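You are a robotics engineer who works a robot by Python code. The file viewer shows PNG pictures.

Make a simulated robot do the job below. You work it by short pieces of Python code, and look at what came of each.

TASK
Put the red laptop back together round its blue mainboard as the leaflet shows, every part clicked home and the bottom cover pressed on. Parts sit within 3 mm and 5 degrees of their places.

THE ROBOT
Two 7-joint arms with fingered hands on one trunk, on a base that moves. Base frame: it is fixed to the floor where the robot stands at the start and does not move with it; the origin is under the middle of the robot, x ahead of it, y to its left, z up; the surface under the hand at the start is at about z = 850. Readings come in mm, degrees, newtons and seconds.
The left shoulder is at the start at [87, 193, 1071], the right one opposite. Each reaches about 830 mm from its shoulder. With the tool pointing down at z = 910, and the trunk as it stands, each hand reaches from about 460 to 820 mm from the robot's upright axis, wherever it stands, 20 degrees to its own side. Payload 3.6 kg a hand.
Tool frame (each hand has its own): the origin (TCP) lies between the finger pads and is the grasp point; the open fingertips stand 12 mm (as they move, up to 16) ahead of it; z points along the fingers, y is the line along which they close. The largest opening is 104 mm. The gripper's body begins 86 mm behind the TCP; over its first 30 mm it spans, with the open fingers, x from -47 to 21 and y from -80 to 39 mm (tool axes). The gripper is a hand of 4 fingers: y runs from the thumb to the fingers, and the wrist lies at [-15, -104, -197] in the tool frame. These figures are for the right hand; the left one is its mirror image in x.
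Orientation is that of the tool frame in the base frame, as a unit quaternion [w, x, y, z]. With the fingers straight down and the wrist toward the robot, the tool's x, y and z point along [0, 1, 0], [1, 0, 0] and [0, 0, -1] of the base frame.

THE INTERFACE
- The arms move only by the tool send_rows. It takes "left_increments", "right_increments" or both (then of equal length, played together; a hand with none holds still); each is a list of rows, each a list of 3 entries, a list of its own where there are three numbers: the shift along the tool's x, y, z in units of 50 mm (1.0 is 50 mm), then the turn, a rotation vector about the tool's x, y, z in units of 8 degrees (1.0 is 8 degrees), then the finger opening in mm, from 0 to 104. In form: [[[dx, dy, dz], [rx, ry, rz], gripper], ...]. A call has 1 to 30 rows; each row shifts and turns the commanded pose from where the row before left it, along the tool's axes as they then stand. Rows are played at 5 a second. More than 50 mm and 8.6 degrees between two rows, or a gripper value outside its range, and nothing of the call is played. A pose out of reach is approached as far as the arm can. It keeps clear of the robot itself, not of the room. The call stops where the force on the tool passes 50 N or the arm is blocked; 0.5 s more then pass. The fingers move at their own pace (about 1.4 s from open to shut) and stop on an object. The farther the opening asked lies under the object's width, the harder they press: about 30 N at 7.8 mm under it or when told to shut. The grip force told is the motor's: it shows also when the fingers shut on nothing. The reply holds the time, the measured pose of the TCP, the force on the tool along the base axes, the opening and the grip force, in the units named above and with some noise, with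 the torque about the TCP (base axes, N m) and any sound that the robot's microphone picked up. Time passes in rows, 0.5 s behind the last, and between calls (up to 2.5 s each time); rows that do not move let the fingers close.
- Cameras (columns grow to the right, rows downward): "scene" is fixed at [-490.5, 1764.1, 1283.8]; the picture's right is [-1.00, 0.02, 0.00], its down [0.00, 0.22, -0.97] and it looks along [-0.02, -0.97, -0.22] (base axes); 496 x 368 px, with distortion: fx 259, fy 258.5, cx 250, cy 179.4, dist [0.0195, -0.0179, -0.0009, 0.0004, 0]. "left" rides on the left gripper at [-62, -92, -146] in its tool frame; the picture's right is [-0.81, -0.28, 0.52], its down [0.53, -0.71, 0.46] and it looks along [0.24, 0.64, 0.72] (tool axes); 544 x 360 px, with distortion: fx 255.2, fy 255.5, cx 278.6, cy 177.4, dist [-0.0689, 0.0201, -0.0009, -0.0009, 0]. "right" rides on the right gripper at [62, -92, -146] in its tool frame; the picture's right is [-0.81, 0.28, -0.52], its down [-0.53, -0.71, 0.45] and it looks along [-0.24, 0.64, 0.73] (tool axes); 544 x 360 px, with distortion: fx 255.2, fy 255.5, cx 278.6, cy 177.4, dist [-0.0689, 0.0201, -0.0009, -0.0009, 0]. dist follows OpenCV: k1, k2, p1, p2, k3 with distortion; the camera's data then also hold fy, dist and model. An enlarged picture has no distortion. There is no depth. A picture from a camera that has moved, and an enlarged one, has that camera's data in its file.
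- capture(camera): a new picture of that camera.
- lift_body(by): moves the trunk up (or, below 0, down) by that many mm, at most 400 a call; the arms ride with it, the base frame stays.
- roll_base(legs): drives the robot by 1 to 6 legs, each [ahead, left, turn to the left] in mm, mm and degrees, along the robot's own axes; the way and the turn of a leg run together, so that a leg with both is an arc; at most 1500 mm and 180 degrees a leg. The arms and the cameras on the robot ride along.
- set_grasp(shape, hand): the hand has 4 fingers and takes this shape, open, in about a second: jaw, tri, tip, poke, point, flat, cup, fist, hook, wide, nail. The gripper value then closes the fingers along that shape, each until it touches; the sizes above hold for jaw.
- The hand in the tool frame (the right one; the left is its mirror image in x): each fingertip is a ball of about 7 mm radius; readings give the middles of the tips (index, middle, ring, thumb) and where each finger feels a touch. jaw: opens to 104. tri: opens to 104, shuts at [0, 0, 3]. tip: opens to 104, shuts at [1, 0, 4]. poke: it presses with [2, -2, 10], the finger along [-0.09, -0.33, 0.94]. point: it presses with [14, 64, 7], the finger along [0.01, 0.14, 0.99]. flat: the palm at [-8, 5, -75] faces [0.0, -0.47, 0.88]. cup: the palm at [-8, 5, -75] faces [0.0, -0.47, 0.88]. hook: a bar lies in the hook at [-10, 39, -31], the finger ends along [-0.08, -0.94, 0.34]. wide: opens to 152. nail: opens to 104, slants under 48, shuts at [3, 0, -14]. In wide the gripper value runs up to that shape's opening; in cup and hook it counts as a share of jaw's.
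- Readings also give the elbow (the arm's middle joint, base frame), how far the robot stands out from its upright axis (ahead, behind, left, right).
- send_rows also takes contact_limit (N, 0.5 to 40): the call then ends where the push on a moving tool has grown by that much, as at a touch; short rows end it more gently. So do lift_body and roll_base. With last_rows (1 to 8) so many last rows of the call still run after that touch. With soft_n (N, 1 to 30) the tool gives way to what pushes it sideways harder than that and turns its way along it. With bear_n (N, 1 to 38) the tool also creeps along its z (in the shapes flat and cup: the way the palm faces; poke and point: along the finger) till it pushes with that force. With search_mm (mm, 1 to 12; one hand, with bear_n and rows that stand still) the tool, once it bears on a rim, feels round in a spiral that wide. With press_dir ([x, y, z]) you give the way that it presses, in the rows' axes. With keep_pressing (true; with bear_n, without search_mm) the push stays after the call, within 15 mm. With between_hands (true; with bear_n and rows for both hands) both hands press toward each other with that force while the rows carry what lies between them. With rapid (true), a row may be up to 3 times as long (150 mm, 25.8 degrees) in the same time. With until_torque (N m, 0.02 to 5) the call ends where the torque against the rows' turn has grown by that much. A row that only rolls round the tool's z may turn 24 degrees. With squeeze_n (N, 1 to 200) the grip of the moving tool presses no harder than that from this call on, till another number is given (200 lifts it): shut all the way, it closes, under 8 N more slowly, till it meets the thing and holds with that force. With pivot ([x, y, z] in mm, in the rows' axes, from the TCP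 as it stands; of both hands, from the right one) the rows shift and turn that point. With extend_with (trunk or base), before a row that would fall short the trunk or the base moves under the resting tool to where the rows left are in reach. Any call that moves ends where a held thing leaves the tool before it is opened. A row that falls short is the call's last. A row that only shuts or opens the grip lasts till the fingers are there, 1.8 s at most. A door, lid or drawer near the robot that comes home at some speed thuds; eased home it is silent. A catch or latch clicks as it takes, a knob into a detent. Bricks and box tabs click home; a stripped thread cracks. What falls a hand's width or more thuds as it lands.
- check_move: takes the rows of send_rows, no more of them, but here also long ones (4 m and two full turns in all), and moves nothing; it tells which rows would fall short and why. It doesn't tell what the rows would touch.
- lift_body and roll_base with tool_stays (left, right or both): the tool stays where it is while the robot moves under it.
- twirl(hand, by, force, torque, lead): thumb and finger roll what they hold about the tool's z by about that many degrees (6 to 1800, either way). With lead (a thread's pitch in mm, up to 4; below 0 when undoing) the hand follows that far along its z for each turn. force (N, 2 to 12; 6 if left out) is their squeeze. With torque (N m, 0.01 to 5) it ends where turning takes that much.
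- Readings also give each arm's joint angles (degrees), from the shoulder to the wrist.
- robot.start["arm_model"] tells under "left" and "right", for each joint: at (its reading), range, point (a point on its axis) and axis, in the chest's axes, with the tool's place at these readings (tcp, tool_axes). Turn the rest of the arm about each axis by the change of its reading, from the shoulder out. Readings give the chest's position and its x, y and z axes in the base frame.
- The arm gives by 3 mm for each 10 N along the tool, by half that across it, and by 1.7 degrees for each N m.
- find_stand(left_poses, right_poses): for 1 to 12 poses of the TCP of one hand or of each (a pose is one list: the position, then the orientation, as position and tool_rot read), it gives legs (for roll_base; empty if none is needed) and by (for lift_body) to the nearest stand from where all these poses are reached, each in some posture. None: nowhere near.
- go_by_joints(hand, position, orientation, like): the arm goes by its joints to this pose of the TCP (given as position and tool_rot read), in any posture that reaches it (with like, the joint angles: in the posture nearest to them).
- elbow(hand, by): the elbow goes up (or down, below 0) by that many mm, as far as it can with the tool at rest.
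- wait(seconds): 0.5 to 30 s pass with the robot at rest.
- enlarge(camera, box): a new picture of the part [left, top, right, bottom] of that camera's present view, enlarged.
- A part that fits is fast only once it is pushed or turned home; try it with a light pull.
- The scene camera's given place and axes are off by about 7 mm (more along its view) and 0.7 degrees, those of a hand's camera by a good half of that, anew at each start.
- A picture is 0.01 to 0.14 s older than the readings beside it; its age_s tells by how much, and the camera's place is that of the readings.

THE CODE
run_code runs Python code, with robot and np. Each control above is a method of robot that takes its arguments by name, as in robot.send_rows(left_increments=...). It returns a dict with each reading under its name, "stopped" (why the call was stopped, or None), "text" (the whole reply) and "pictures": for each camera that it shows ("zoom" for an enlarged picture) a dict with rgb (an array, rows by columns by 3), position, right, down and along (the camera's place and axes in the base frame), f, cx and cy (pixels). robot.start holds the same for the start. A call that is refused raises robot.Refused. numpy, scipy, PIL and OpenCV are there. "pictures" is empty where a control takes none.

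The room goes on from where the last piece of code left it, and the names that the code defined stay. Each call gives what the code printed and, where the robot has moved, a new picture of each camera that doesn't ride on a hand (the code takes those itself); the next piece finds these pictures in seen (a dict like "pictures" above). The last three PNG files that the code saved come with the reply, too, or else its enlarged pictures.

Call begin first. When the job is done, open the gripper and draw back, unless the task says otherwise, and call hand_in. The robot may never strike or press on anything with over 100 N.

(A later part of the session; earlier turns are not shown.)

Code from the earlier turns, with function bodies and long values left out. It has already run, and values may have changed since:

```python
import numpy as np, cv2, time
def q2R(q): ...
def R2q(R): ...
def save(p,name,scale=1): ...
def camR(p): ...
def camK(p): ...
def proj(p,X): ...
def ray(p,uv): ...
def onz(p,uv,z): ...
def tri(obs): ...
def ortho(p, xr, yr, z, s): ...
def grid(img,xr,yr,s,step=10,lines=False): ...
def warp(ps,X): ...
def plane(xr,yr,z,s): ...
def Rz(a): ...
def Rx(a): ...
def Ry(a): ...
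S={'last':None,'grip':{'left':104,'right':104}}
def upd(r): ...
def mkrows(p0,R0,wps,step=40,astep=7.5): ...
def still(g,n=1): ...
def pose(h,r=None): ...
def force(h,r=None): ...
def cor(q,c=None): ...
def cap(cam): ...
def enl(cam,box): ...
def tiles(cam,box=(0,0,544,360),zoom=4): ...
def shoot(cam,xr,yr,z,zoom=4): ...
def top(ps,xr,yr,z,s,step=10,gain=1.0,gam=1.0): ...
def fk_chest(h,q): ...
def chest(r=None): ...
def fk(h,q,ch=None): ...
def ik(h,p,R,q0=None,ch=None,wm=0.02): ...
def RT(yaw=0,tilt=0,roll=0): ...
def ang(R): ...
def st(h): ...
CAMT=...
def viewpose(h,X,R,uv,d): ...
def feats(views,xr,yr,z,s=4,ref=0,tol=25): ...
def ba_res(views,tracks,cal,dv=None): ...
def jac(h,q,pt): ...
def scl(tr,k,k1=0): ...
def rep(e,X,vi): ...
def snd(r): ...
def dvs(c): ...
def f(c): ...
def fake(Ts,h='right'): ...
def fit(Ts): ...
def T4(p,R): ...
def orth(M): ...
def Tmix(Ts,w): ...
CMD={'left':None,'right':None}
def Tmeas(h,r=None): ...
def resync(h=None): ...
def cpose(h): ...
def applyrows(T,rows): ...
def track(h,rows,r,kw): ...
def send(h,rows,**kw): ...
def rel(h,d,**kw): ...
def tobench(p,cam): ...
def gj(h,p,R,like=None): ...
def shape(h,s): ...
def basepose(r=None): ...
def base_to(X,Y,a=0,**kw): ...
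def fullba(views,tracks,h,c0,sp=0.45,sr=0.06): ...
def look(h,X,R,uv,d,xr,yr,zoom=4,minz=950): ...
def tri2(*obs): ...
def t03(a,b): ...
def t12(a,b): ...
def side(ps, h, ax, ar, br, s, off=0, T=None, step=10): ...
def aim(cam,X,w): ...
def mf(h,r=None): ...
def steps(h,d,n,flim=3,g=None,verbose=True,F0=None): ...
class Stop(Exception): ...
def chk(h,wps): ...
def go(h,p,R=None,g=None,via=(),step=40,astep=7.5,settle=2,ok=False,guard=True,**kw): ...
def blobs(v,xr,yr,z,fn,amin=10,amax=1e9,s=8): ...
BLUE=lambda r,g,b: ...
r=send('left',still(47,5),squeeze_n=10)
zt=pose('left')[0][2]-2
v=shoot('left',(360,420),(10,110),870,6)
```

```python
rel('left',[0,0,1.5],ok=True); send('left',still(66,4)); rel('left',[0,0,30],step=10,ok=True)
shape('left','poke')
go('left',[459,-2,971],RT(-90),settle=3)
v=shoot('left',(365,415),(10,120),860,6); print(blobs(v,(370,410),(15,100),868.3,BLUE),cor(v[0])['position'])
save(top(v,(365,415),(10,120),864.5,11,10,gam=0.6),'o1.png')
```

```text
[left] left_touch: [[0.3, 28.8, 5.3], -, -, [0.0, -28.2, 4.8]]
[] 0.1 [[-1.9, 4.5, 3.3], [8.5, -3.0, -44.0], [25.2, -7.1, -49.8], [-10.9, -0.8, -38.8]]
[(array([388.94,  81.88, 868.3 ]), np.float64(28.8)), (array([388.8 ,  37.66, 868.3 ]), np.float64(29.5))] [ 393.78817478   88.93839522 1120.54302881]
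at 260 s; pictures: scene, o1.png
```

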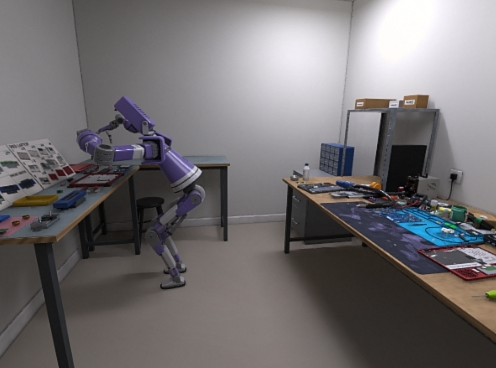

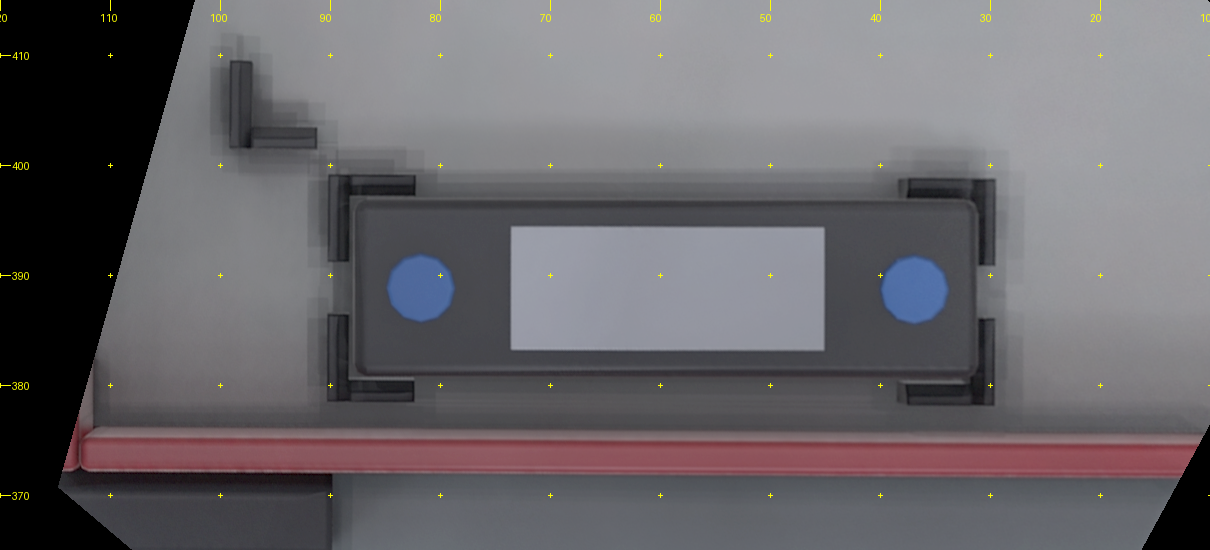

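```python
def press(h,X,R,fmax=20,dz=1.0,tip=None,pre=25,stop_on_sound=True,n=22):
    tip=np.array([-2 if h=='left' else 2,1,11.5]) if tip is None else np.array(tip,float)
    p=np.array(X,float)-R@tip
    go(h,p+[0,0,pre],R); go(h,p+[0,0,3],step=12,settle=4)
    F0=mf(h); g=S['grip'][h]; heard=False
    for i in range(n):
        pc,Rc=cpose(h); rows=mkrows(pc,Rc,[(pc+[0,0,-dz],Rc,g)])+still(g,3)
        r=upd(robot.send_rows(**{h+'_increments':rows})); CMD[h]=applyrows(CMD[h],rows)
        F=mf(h)-F0; ex=[l for l in snd(r) if 'touch' not in l]
        print('  z %.1f/%.1f'%(cpose(h)[0][2]+(R@tip)[2],pose(h)[0][2]+(R@tip)[2]),F.round(1),ex or '',r.get(h+'_touch',[''])[0] if i%4==0 else '')
        if r['stopped']: resync(h); break
        if ex and stop_on_sound: heard=True; break
        if np.linalg.norm(F)>fmax: break
    up=p[2]+pre
    for k in range(3):
        pc=cpose(h)[0]
        if pc[2]<up-2: go(h,[pc[0],pc[1],up],step=10,ok=True)
    return heard
press('left',[388.5,59.5,869],RT(-90),fmax=20)
```

```text
z 871.1/870.6 [-0.2 -0.6 -0.2]  
  z 870.1/868.7 [-0.2 -0.3 -0.1]  
  z 869.1/868.6 [ 0.1 -0.3 -0.4]  
  z 868.1/867.5 [ 0.2 -0.6  0.5]  
  z 867.1/868.2 [-0.9  0.1  2.7] ['heard: snap'] [-5.3, 2.7, 10.7]
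at 271 s; pictures: scene
```

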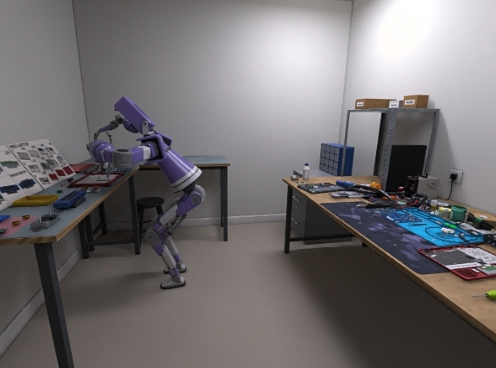

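```python
go('left',[450,20,940],RT(-90)); shape('left','tip')
go('left',[652.7,-47,915],RT(-90),g=68,settle=3); st('left')
v=shoot('left',(635,670),(-85,-10),869,5); b=blobs(v,(635,670),(-85,-10),869,BLUE); print(b)
c=(b[0][0]+b[1][0])/2; print(c)
assert np.linalg.norm(c[:2]-[652.7,-47])<3
go('left',[c[0],c[1],871],step=12,settle=3); st('left')
v=shoot('left',(635,670),(-85,-10),869,5); b=blobs(v,(635,670),(-85,-10),869,BLUE); print(b)
r=send('left',still(60,2)); r=send('left',still(47,5),squeeze_n=10); st('left'); print(r['left_fingertips'])
go('left',cpose('left')[0]+[0,0,12],step=4,settle=3); rel('left',[0,0,35],step=20)
go('left',[388.0,-151.4,920],RT(-90),step=30)
go('left',[388.0,-151.4,880],step=15,settle=3); st('left')
zt=cpose('left')[0][2]-2
v=shoot('left',(360,420),(-200,-100),870,6); print(blobs(v,(370,410),(-195,-105),zt,BLUE), cor(v[0])['position'])
save(np.vstack([top(v,(360,420),(-200,-100),zt-9,11,10,gam=0.6),top(v,(360,420),(-200,-100),864.5,11,10,gam=0.6)]),'o1.png')
```

```text
[] 95.0 [[0.5, 54.2, 4.5], [9.1, -3.6, -47.0], [25.0, -7.3, -55.4], [0.0, -55.9, 2.6]]
left p [654.3 -46.9 915.2] ytr [-90.   -0.   -0.1] open 68.5 gf 0.0 F [-1.  -0.2  0.9] q [120, 27, -73, 61, 110, -81, -56]
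[(array([652.33, -24.69, 869.  ]), np.float64(30.2)), (array([652.28, -69.16, 869.  ]), np.float64(30.4))]
[652.305 -46.925 869.   ]
left p [653.1 -47.1 871.3] ytr [-90.   -0.   -0.1] open 68.5 gf 0.1 F [0.1 1.  0.2] q [116, 27, -73, 62, 108, -78, -58]
[(array([653.56, -24.32, 869.  ]), np.float64(28.4)), (array([653.47, -69.  , 869.  ]), np.float64(29.0))]
  [left] left_touch: [[-0.2, 27.2, 3.5], -, -, [0.4, -29.2, 3.0]]
left p [653.1 -47.2 871.4] ytr [-90.   -0.   -0.1] open 49.8 gf 10.0 F [-0.1 -0.7  0.7] q [116, 27, -73, 63, 108, -78, -58]
[[-0.1, 31.7, 3.8], [9.0, -3.1, -57.2], [24.6, -5.8, -64.9], [-0.2, -34.0, 2.5]]
  [left] left_touch: [[-0.2, 26.8, 4.0], -, -, [0.5, -29.4, 3.2]]
  [left] left_touch: [[0.6, 26.3, 4.2], -, -, [-0.5, -29.1, 2.9]]
  [left] left_touch: [[-0.1, 27.1, 4.3], -, -, [-0.3, -28.0, 3.5]]
  [left] left_touch: [[-0.1, 25.8, 4.3], -, -, [1.3, -29.6, 3.1]]
left p [ 388.4 -150.2  880.7] ytr [-90.   -0.   -0.1] open 49.5 gf 8.1 F [-0.1 -0.8 -0.5] q [117, 38, -81, 131, 87, -60, 3]
[(array([ 390.56, -128.07,  878.03]), np.float64(27.5)), (array([ 389.27, -172.13,  878.03]), np.float64(30.4))] [ 323.77160931  -60.06805278 1029.59153074]
at 290 s; pictures: scene, o1.png
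```

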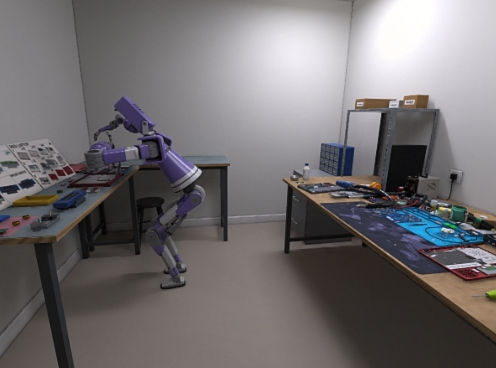

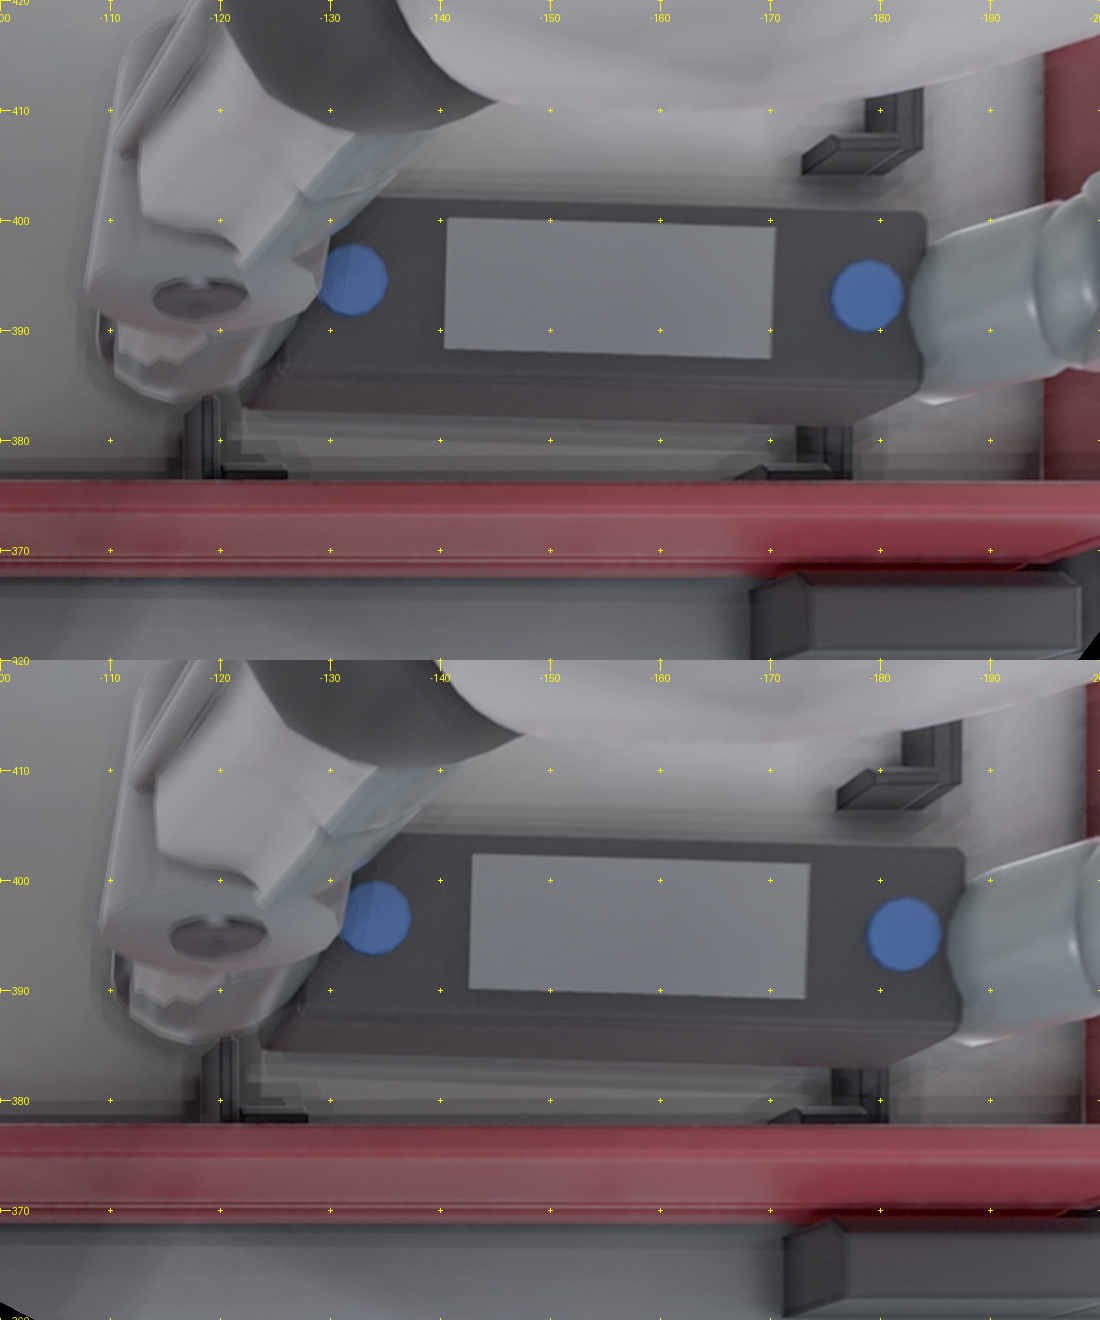

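```python
QUIET=True
def snd(r):
    return [l for l in r['text'].split('\n') if l.strip() and not any(l.startswith(k) for k in ('time:','left_position','left_tool_rot','left_ft_force','left_moment','left_opening','left_finger_force','left_shape','left_fingertips','left_joint','left_elbow','right_position','right_tool_rot','right_ft_force','right_moment','right_opening','right_finger_force','right_shape','right_fingertips','right_joint','right_elbow','trunk travel','robot x','stands out','chest ','left joints allow','right joints allow','left_mean force','right_mean force','left_touch','right_touch'))]
def st(h):
    p,R=pose(h); r=S['last']
    print(h,'p',p.round(1),'ytr',ang(R).round(1),'open',r[h+'_opening'],'gf',r[h+'_finger_force'],'F',mf(h).round(1),'q',np.round(r[h+'_joint angles']).astype(int).tolist(),r.get(h+'_touch',''))
p,R=cpose('left')
go('left',p+[-0.9,-0.7,-3],Rz(1.7)@R,step=3)
steps('left',[0,0,-1],8,flim=3.5); st('left')
v=shoot('left',(360,420),(-200,-100),870,6)
save(top(v,(360,420),(-200,-100),864.5,11,10,gam=0.6),'o1.png')
```

```text
cmd [ 387.3 -151.9  876. ] meas [ 389.  -153.2  876. ] F [0.2 0.1 0.2] op 49.1
 cmd [ 387.3 -151.9  875. ] meas [ 387.8 -151.7  874.7] F [0.1 0.  0.3] op 49.1
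 cmd [ 387.3 -151.9  874. ] meas [ 388.4 -151.4  873.7] F [ 0.2 -0.2  1.1] op 49.2
 cmd [ 387.3 -151.9  873. ] meas [ 388.3 -151.5  873.2] F [-0.2 -0.6  2. ] op 49.2
 cmd [ 387.3 -151.9  872. ] meas [ 387.2 -152.   873.8] F [-0.5 -0.4  3.7] op 49.7
left p [ 387.2 -152.   873.8] ytr [-88.2   0.    0.1] open 49.7 gf 9.0 F [-0.7 -0.4  3.4] q [116, 38, -82, 132, 84, -60, 6] [[-0.4, 26.9, 4.3], None, None, [0.3, -29.9, 3.7]]
at 299 s; pictures: scene, o1.png
```

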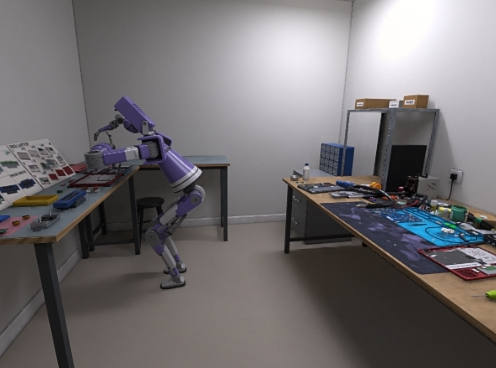

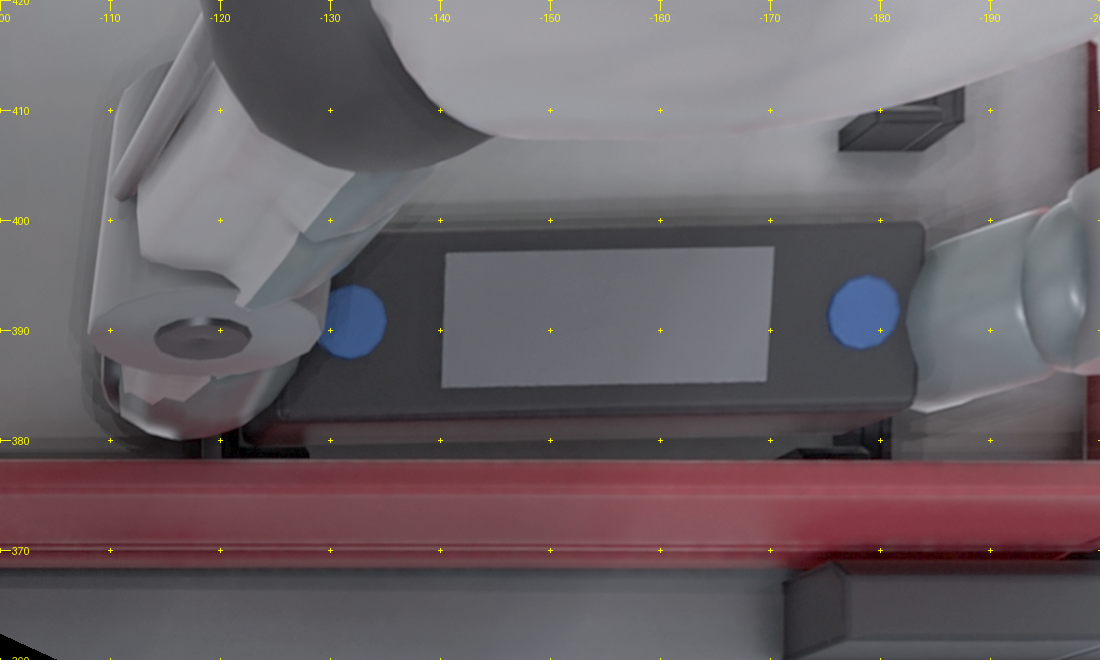

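```python
rel('left',[0,0,1],ok=True)
X=np.array([388,-151,866.]); R=RT(70,20); p=viewpose('right',X,R,(150,140),330); print(p,ik('right',p,R))
go('right',p+[0,-30,50],R); go('right',p,R,settle=3); st('right')
z=aim('right',X,91); save(z,'z1.png',2.2); print(z['position'])
```

```text
[ 470.86060596 -311.94305706  951.69657753] (array([132.16579295,  85.07910837, -92.27783148, 121.81339132, 130.98862426, -48.80624518, -46.21564785]), np.float64(0.0004265913079133367), np.float64(22.186608678132657))
right p [ 469.7 -313.4  950.9] ytr [70.1 20.  -0.2] open 96.9 gf 0.3 F [ 0.   0.2 -0.4] q [129, 85, -89, 122, 130, -49, -46] 
[ 362.34879603 -414.31498016 1050.4411138 ]
at 306 s; pictures: scene, z1.png
```

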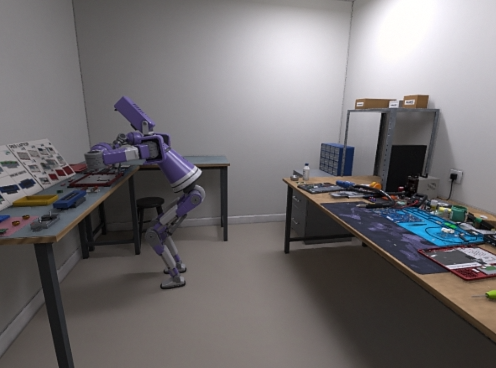

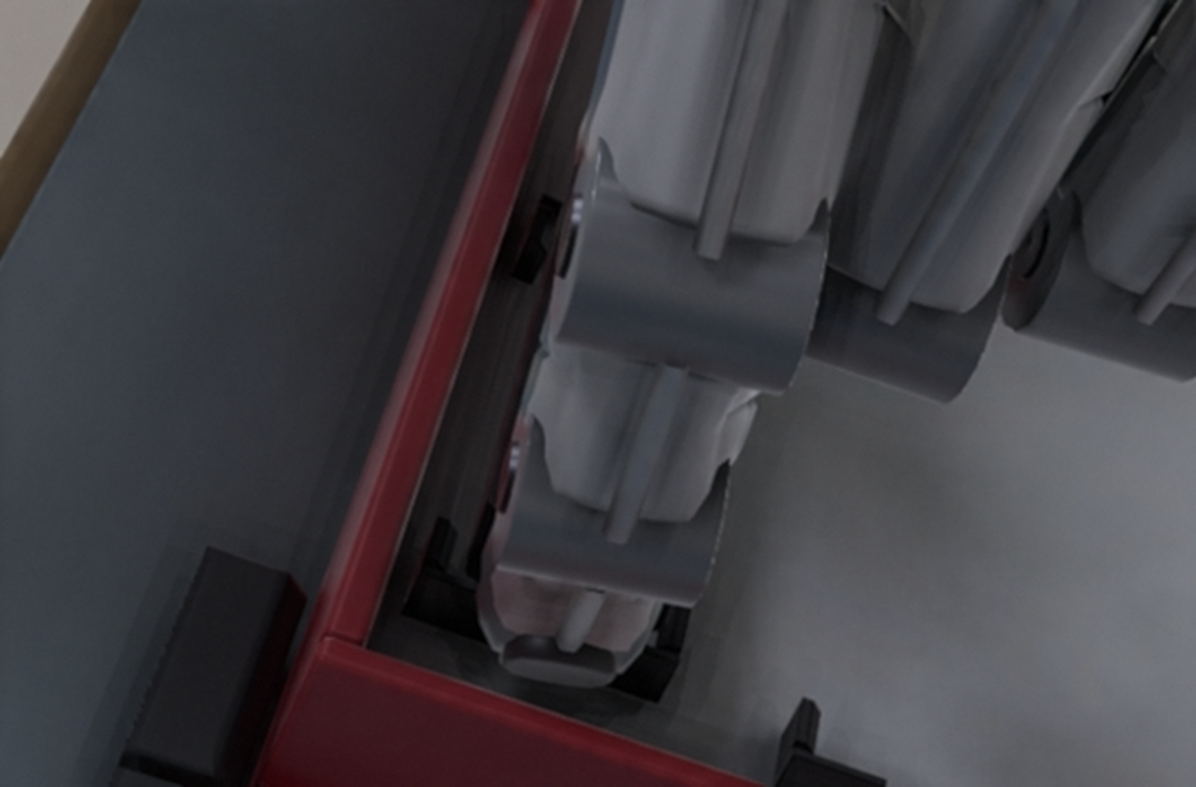

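```python
rel('left',[0,0,2],ok=True,settle=3)
zt=cpose('left')[0][2]-2
v=shoot('left',(360,420),(-200,-100),870,6); a=top(v,(360,420),(-200,-100),864.5,11,10,gam=0.6)
p,R=cpose('left'); go('left',p+[-0.8,0,0],Rz(-0.5)@R)
steps('left',[0,0,-1],8,flim=3.5); st('left')
v=shoot('left',(360,420),(-200,-100),870,6)
save(np.vstack([a,top(v,(360,420),(-200,-100),864.5,11,10,gam=0.6)]),'o1.png')
```

```text
cmd [ 386.8 -152.   873.8] meas [ 387.1 -152.4  874.4] F [ 0.4  0.1 -0.2] op 49.5
 cmd [ 386.8 -152.   872.8] meas [ 387.3 -152.3  873.5] F [ 0.6 -0.   1.7] op 49.5
 cmd [ 386.8 -152.   871.8] meas [ 387.5 -152.4  873.1] F [0.7 0.1 4.2] op 49.5
left p [ 387.5 -152.4  873.1] ytr [-88.7  -0.    0. ] open 49.5 gf 9.0 F [0.4 0.2 4.2] q [116, 38, -82, 132, 84, -60, 5] [[0.5, 26.1, 4.0], None, None, [0.4, -30.1, 2.5]]
at 315 s; pictures: scene, o1.png
```

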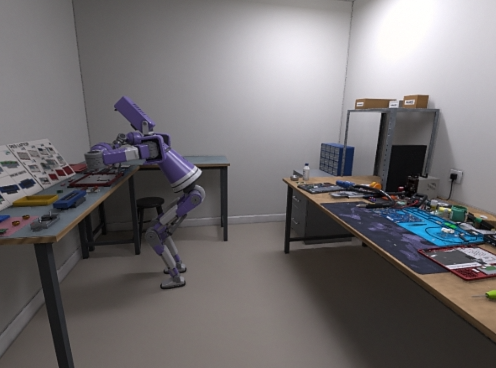

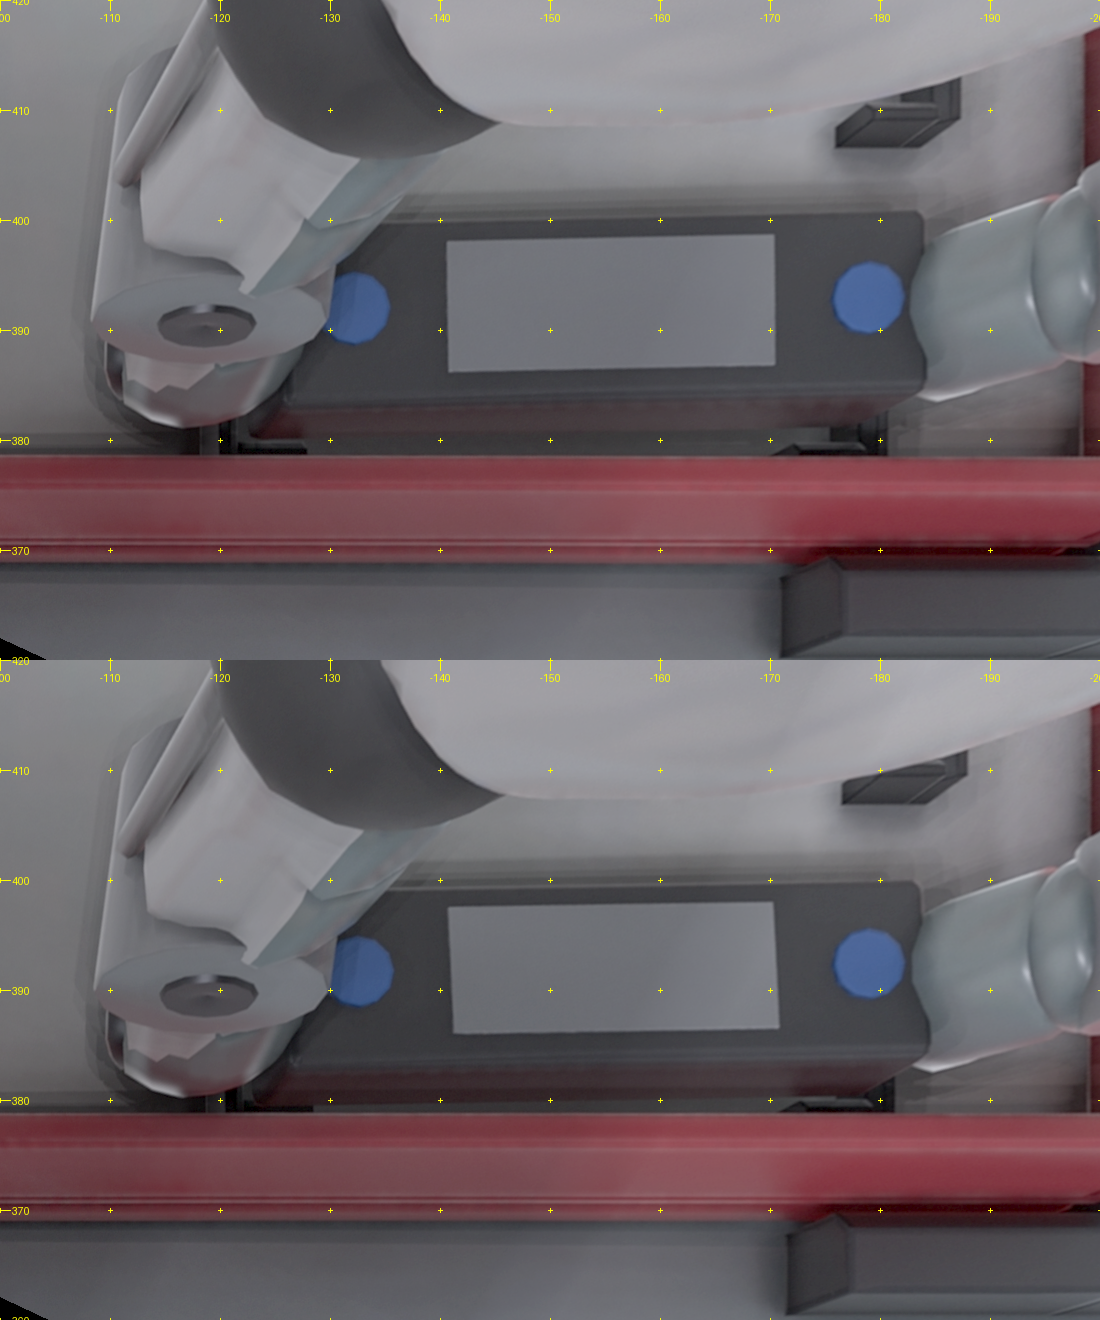

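```python
rel('left',[0,0,3],ok=True,settle=3)
p,R=cpose('left'); go('left',p+[0.4,0,0],Rz(-1.0)@R,settle=3)
v=shoot('left',(360,420),(-200,-100),870,6); a=top(v,(360,420),(-200,-100),864.5,11,10,gam=0.6)
steps('left',[0,0,-1],8,flim=3.5); st('left')
v=shoot('left',(360,420),(-200,-100),870,6)
save(np.vstack([a,top(v,(360,420),(-200,-100),864.5,11,10,gam=0.6)]),'o1.png')
```

```text
cmd [ 387.2 -152.   873.8] meas [ 387.3 -151.5  874.1] F [0.2 0.1 0.7] op 49.6
 cmd [ 387.2 -152.   872.8] meas [ 387.8 -151.6  873.6] F [ 1.1 -0.5  1.2] op 49.7
 cmd [ 387.2 -152.   871.8] meas [ 387.1 -153.   873.7] F [ 1.5 -0.1  2.4] op 49.6
 cmd [ 387.2 -152.   870.8] meas [ 388.1 -151.3  871.2] F [ 1.8 -0.1  3.7] op 49.6
left p [ 388.1 -151.3  871.2] ytr [-89.6   0.2   0.1] open 49.6 gf 10.3 F [ 1.8 -0.2  3.7] q [116, 38, -82, 131, 85, -60, 3] [[-1.2, 27.4, 2.9], None, None, [0.6, -30.1, 2.6]]
at 326 s; pictures: scene, o1.png
```

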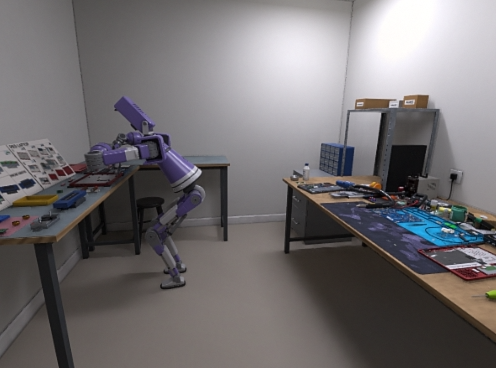

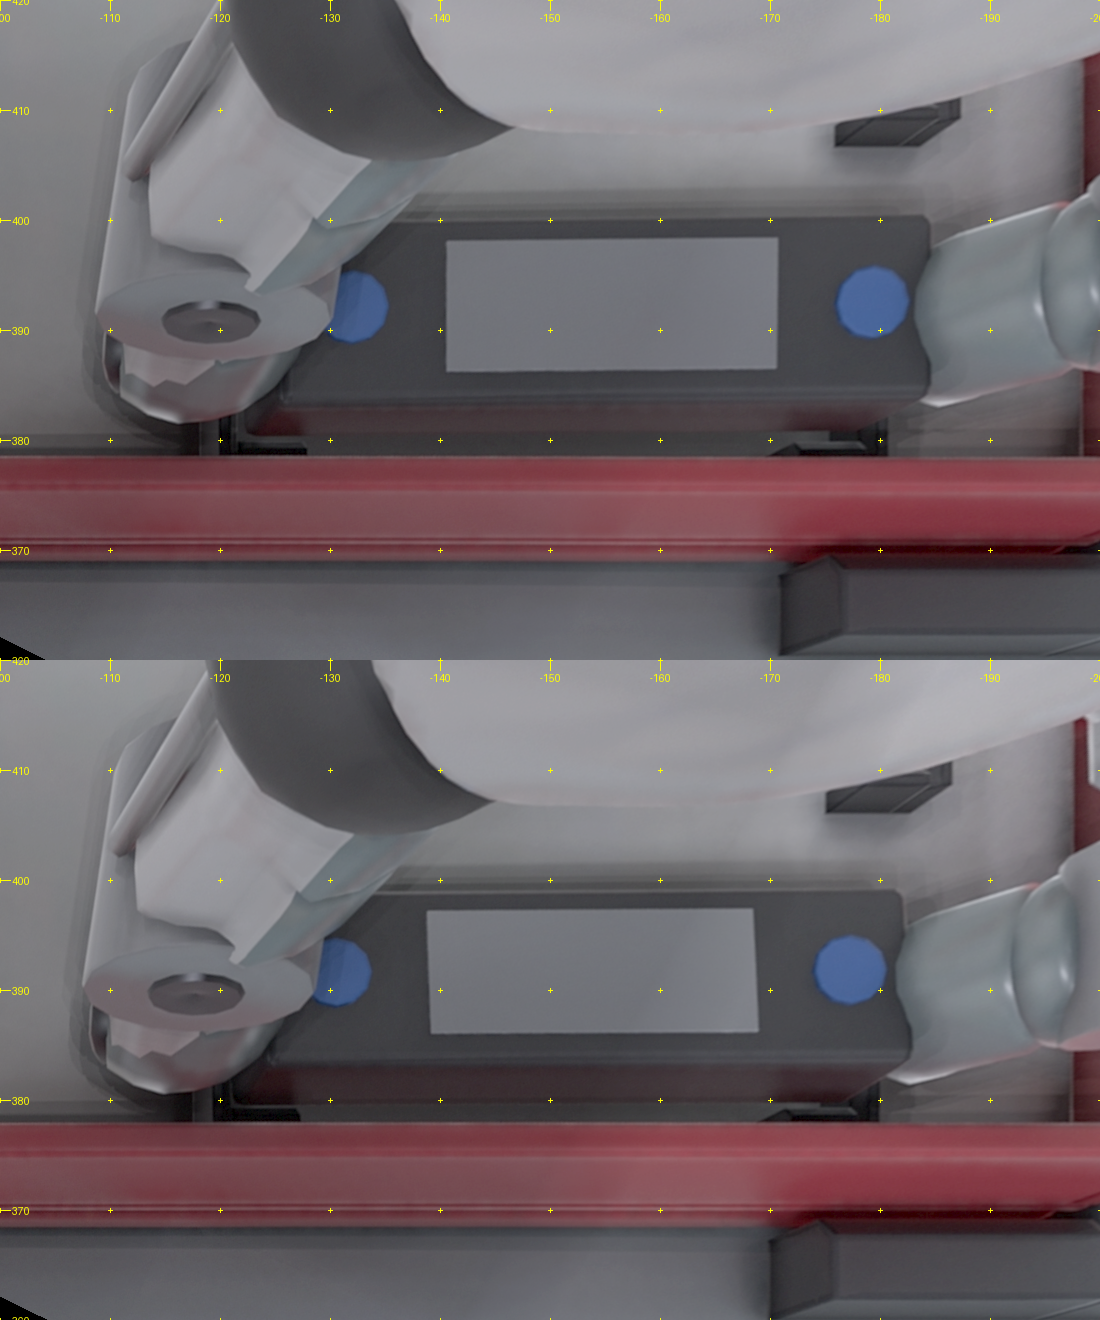

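```python
rel('left',[0.7,0,0.5],ok=True,settle=3); st('left')
send('left',still(66,4)); rel('left',[0,0,30],step=10,ok=True)
go('right',[470,-420,1020],RT(30,10))
shape('left','poke')
go('left',[459,-210,971],RT(-90),settle=3)
v=shoot('left',(365,415),(-210,-100),860,6); print(blobs(v,(370,410),(-195,-105),868.3,BLUE),cor(v[0])['position'])
save(top(v,(365,415),(-210,-100),864.5,11,10,gam=0.6),'o1.png')
```

```text
left p [ 387.9 -151.2  870.8] ytr [-89.7   0.1  -0. ] open 49.6 gf 10.1 F [ 0.7 -0.8  2.3] q [116, 38, -82, 131, 85, -60, 3] [[-0.3, 26.8, 4.8], None, None, [0.6, -30.1, 4.1]]
[] 0.0 [[-1.7, 2.9, 3.3], [8.9, -3.6, -40.8], [26.0, -6.5, -50.9], [-8.9, 0.2, -38.7]]
[(array([ 388.34, -128.34,  868.3 ]), np.float64(29.1)), (array([ 388.18, -172.5 ,  868.3 ]), np.float64(29.6))] [ 393.63883687 -119.73137013 1119.87781037]
at 337 s; pictures: scene, o1.png
```

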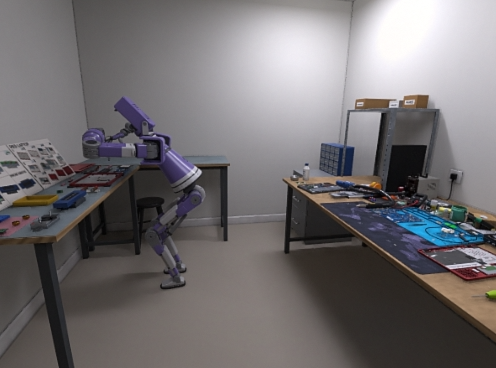

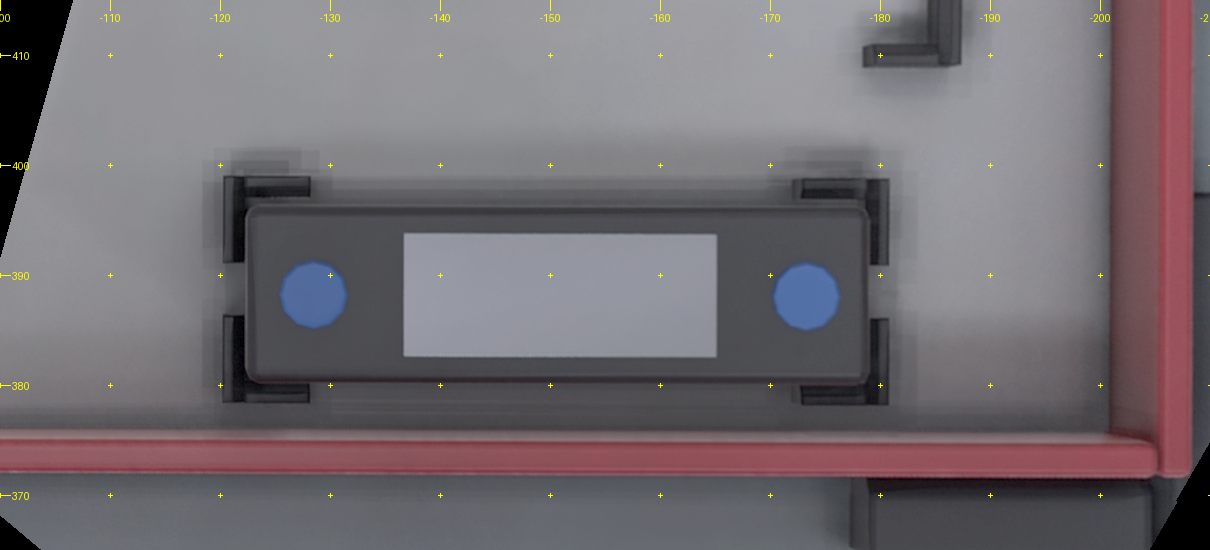

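```python
print(press('left',[389.5,-150.8,868.5],RT(-90),fmax=15,tip=[-3.5,2,11.5]))
go('left',[470,0,980],RT(-60))
```

```text
z 870.7/871.5 [-0.7 -0.2 -0. ]  
  z 869.7/869.5 [-0.4 -0.3  0. ]  
  z 868.7/868.9 [-0.1 -0.1 -0.1]  
  z 867.7/868.6 [-0.3  0.2  0.9]  
  z 866.7/868.3 [-0.9 -0.3  2.1] ['heard: snap'] [-5.2, 3.6, 11.3]
True
at 350 s; pictures: scene
```

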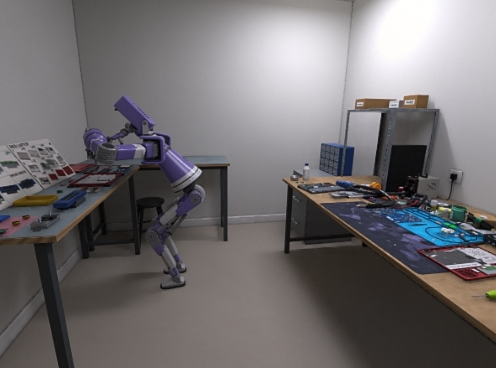

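```python
go('left',[450,200,1050],RT(-20,0))
base_to(-90,-90); st('left'); st('right')
def nadir(h,X,yaw,d=250,tilt=-15):
    R=RT(yaw,tilt); o,M=CAMT[h]; return np.array(X,float)+[0,0,d]-R@o,R
GOLD=lambda r,g,b:(r>1.7*b)&(g>1.3*b)&(r>60)
NV=[]
for X,yaw in (((489.5,-62.5,862),0),((489.5,-62.5,862),35),((576,93,862),25),((533,15,862),20)):
    p,R=nadir('right',X,yaw,260)
    try: go('right',p,R,settle=3)
    except Stop as e: print(e); continue
    v=shoot('right',(X[0]-12,X[0]+12),(X[1]-12,X[1]+12),862,6); NV.append((X,v))
    print(cor(v[0])['position'].round(1),blobs(v,(X[0]-12,X[0]+12),(X[1]-12,X[1]+12),862,GOLD))
save(np.hstack([top(v,(X[0]-12,X[0]+12),(X[1]-12,X[1]+12),862,14,5) for X,v in NV]),'o1.png')
```

```text
[] (array([-88.17457001, -87.46819539]), 0.1999999999999993)
left p [ 322.   232.8 1050. ] ytr [-20.3  -0.    0. ] open 0.0 gf 0.0 F [ 0.1 -0.   0.3] q [130, 89, -59, 122, 100, -85, 16] 
right p [ 342.1 -386.6 1020.7] ytr [29.8 10.   0.1] open 96.9 gf 0.2 F [ 0.   1.4 -0.2] q [136, 95, -75, 126, 102, -65, 4] 
[ 489.   -58.1 1114. ] [(array([490.31, -62.34, 862.  ]), np.float64(55.9))]
[ 484.9  -58.8 1114.7] [(array([489.43, -62.19, 862.  ]), np.float64(55.7))]
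guard [648.  58. 957.] 55.7 [130. -21. -77.  11.  76. -62.   9.]
guard [602. -26. 957.] 7.9 [133. -16. -86.  11.  87. -75.   8.]
at 361 s; pictures: scene, o1.png
```

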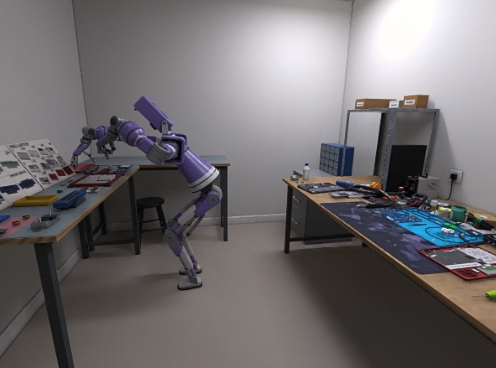

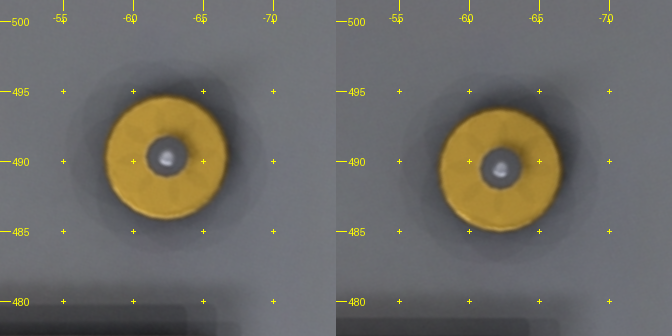

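```python
STAND=[(576,93),(490.5,93),(533,15.3),(575,-62.5),(489.8,-62.3)]
def standoffs(v,z=862.2):
    out=[]
    for X in STAND:
        xr=(X[0]-9,X[0]+9); yr=(X[1]-9,X[1]+9); im=top(v,xr,yr,z,12,0).astype(float)
        m=GOLD(im[...,0],im[...,1],im[...,2])
        if m.sum()<2000: out.append([np.nan]*2); continue
        thr=0.8*np.percentile(im[...,0][m],70); m=(m&(im[...,0]>thr)).astype(np.uint8)
        pts=cv2.convexHull(cv2.findNonZero(m)); M=cv2.moments(pts)
        out.append([xr[1]-M['m01']/M['m00']/12,yr[1]-M['m10']/M['m00']/12])
    return np.array(out)
WV=[]
for h,R,uv,d in (('right',RT(10,-10),(150,200),310),('right',RT(40,0),(150,190),310),('right',RT(-10,5),(130,190),310)):
    try: v=look(h,[533,15,862],R,uv,d,(480,590),(-75,105),zoom=5,minz=940)
    except Stop as e: print(e); continue
    if v: WV.append(v)
go('right',[400,-350,1030],RT(10,0))
for h,R,uv,d in (('left',RT(-10,-10),(407,200),310),('left',RT(-50,0),(407,190),310),('left',RT(15,5),(427,190),310)):
    try: v=look(h,[533,15,862],R,uv,d,(480,590),(-75,105),zoom=5,minz=940)
    except Stop as e: print(e); continue
    if v: WV.append(v)
SS=[standoffs(v) for v in WV]
for v,s_ in zip(WV,SS): print(cor(v[0])['position'].round(),s_.round(2).tolist())
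print(np.nanmean(SS,0).round(2))
for i in range(5): print(tri2(*[(v,(s_[i][0],s_[i][1],862.2)) for v,s_ in zip(WV,SS) if np.isfinite(s_[i][0])]))
save(top(WV[0],(470,600),(-80,115),862.2,6,10),'o1.png')
```

```text
look [ 544.  -79. 1002.] ik 0.0 30
look [568. -86. 995.] ik 0.0 40
look [474. -92. 994.] ik 0.0 25
look [ 544.  109. 1002.] ik 0.0 27
look [585. 109. 995.] ik 0.0 34
look [465. 117. 994.] ik 0.0 24
[ 468.  -26. 1155.] [[575.25, 92.87], [489.89, 92.95], [532.61, 15.41], [575.31, -62.1], [489.78, -61.97]]
[ 457.  -94. 1135.] [[575.37, 92.12], [490.09, 92.19], [532.76, 14.83], [575.47, -62.68], [489.94, -62.64]]
[ 385.  -10. 1124.] [[574.54, 91.92], [489.41, 92.16], [531.99, 14.67], [574.47, -62.86], [489.14, -62.66]]
[ 469.   56. 1165.] [[575.71, 93.37], [489.65, 93.51], [532.57, 15.47], [575.47, -62.6], [489.46, -62.36]]
[ 476.  137. 1143.] [[575.01, 94.11], [489.29, 94.37], [532.0, 16.49], [574.73, -61.32], [488.96, -60.96]]
[ 382.   28. 1135.] [[575.59, 93.66], [489.69, 93.66], [532.72, 15.68], [575.72, -62.34], [489.7, -62.3]]
[[575.25  93.01]
 [489.67  93.14]
 [532.44  15.42]
 [575.2  -62.32]
 [489.5  -62.15]]
(array([576.3,  93.6, 860.1]), np.float64(0.81))
(array([490.1,  93.7, 860.1]), np.float64(0.75))
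(array([532.9,  15.4, 860.7]), np.float64(0.72))
(array([575.7, -62.6, 861.2]), np.float64(0.68))
(array([489.7, -62.5, 861. ]), np.float64(0.88))
at 382 s; pictures: scene, o1.png
```

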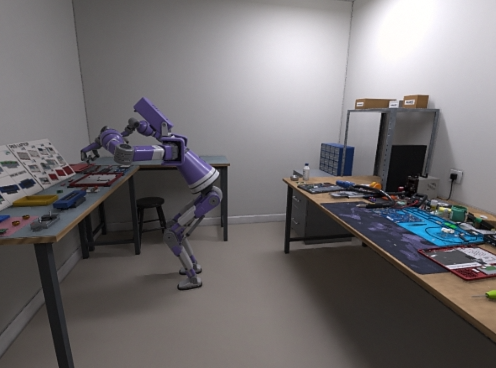

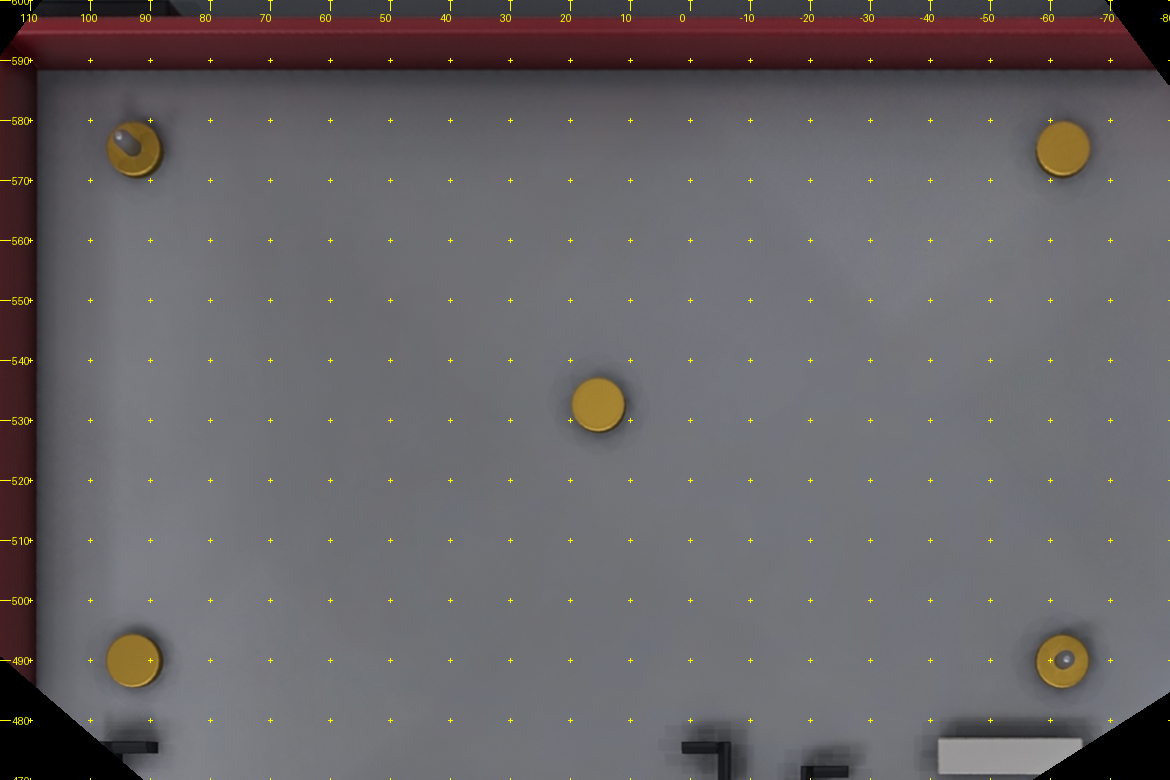

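```python
go('left',[450,100,1030],RT(-30,0))
go('right',[412,-324,930],RT(0,0))
shape('right','tri')
tips=[]
for g in (104,98,104,98,104):
    r=send('right',still(g,4)); print(g,r['right_opening'],r['right_fingertips'])
go('right',[412,-324,890],RT(0,0),settle=3); st('right')
v=shoot('right',(345,480),(-430,-230),862,4)
save(top(v,(345,480),(-430,-230),861.7,6,10,gam=0.8),'o1.png')
```

```text
[] 96.6 [[9.0, 56.8, 4.3], [-8.3, 59.2, 3.8], [-24.2, -7.4, -53.2], [0.2, -60.5, 1.3]]
104 96.7 [[9.0, 57.0, 3.5], [-8.3, 59.2, 3.8], [-25.4, -7.5, -55.4], [0.2, -60.5, 1.3]]
98 95.4 [[8.1, 51.6, 5.3], [-9.1, 56.4, 4.3], [-25.4, -7.5, -55.4], [0.5, -56.9, 1.9]]
104 97.1 [[8.5, 57.6, 3.3], [-9.1, 58.7, 3.6], [-25.4, -7.5, -55.4], [0.4, -60.3, 1.6]]
98 95.6 [[8.9, 55.9, 4.3], [-9.2, 56.1, 4.9], [-25.4, -7.5, -55.4], [-0.4, -56.9, 2.2]]
104 97.4 [[8.3, 57.4, 2.7], [-8.7, 58.4, 3.9], [-25.4, -7.5, -55.4], [0.4, -59.7, 2.1]]
right p [ 411.8 -324.4  890.6] ytr [ 0.3 -0.2  0. ] open 97.4 gf 0.1 F [-0.1  0.3 -0.2] q [126, 71, -86, 128, 62, -74, 60]
at 406 s; pictures: scene, o1.png
```

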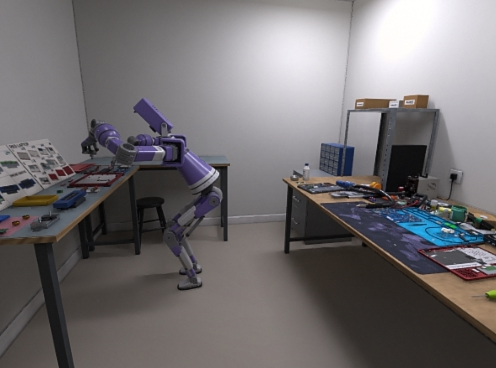

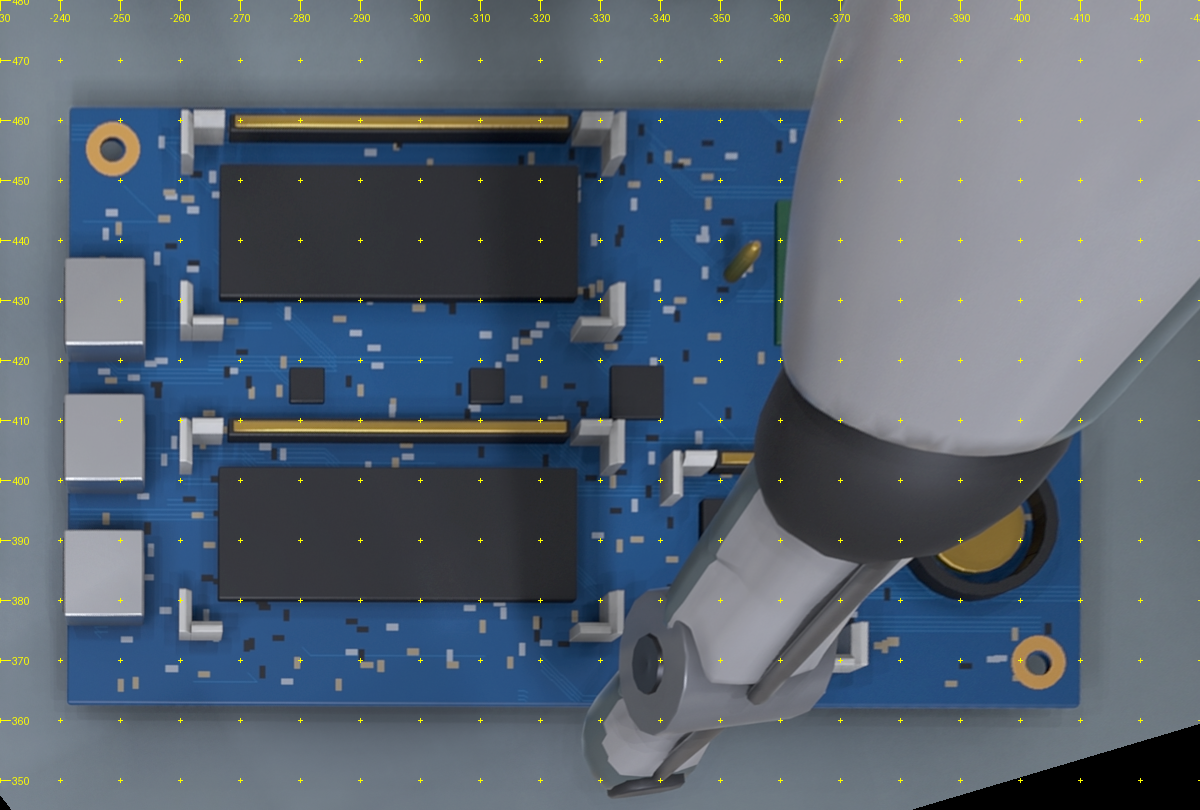

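```python
X=np.array([412,-324,862.]); R=RT(-65,30); p=viewpose('left',X,R,(400,150),360); print(p,ik('left',p,R))
go('left',p,R,settle=3); st('left')
go('right',[412.8,-324,874],RT(0,1.0),step=8,settle=3); st('right')
steps('right',[0,0,-2],5,flim=2); st('right')
def vside(ps,Y,xr,zr,s,step=10,gam=0.7):
    # picture in the plane y=Y seen from +y: right = -x
    H=int((zr[1]-zr[0])*s); W=int((xr[1]-xr[0])*s); gy,gx=np.mgrid[0:H,0:W]
    X=np.stack([xr[1]-gx/s,np.full((H,W),float(Y)),zr[1]-gy/s],-1)
    im=warp([cor(p) for p in ps],X); im=(255*(im/255.)**gam).astype(np.uint8)
    return grid(im,zr,xr,s,step)
zs=[aim('left',[362,-324,864],91),aim('left',[462,-320,864],91)]
save(np.vstack([vside(zs,-324,(335,490),(845,890),8),vside(zs,-315.5,(335,490),(845,890),8)]),'o1.png'); print(zs[0]['position'])
```

```text
[ 458.17973929 -123.9921451   944.62812131] (array([103.12051318,  39.9563183 , -62.20453135, 108.47267358,  81.62155995, -40.69488391,  -3.60195102]), np.float64(0.00011536375484742208), np.float64(35.52732641889921))
left p [ 459.3 -123.3  945.9] ytr [-64.9  30.   -0.5] open 0.0 gf 0.2 F [ 0.5 -0.2 -0.1] q [103, 40, -64, 108, 83, -40, -4] 
right p [ 412.9 -325.1  873.4] ytr [-0.2  0.6 -0.1] open 97.4 gf 0.0 F [-0.1 -0.2  0. ] q [122, 71, -87, 128, 57, -72, 63] 
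 cmd [ 412.8 -324.2  872. ] meas [ 413.4 -324.4  871.9] F [ 0.5  0.1 -0. ] op 97.4
 cmd [ 412.8 -324.2  870. ] meas [ 412.5 -324.1  870.5] F [ 0.3 -0.5  0.2] op 97.4
 cmd [ 412.7 -324.2  868.3] meas [ 412.2 -324.   869.8] F [-0.1 -0.2 -0.1] op 97.4
 cmd [ 412.7 -324.2  866.4] meas [ 412.3 -324.   866.9] F [-0.1 -0.   0. ] op 97.4
 cmd [ 412.7 -324.   864.3] meas [ 413.1 -322.9  863.9] F [ 0.2 -0.1  0.1] op 97.4
right p [ 413.1 -322.9  863.9] ytr [-0.2  0.8 -0.1] open 97.4 gf 0.1 F [ 0.  -0.   0.1] q [121, 71, -88, 128, 55, -71, 64] 
[ 335.66742999  -11.86771076 1029.59936853]
at 417 s; pictures: scene, o1.png
```

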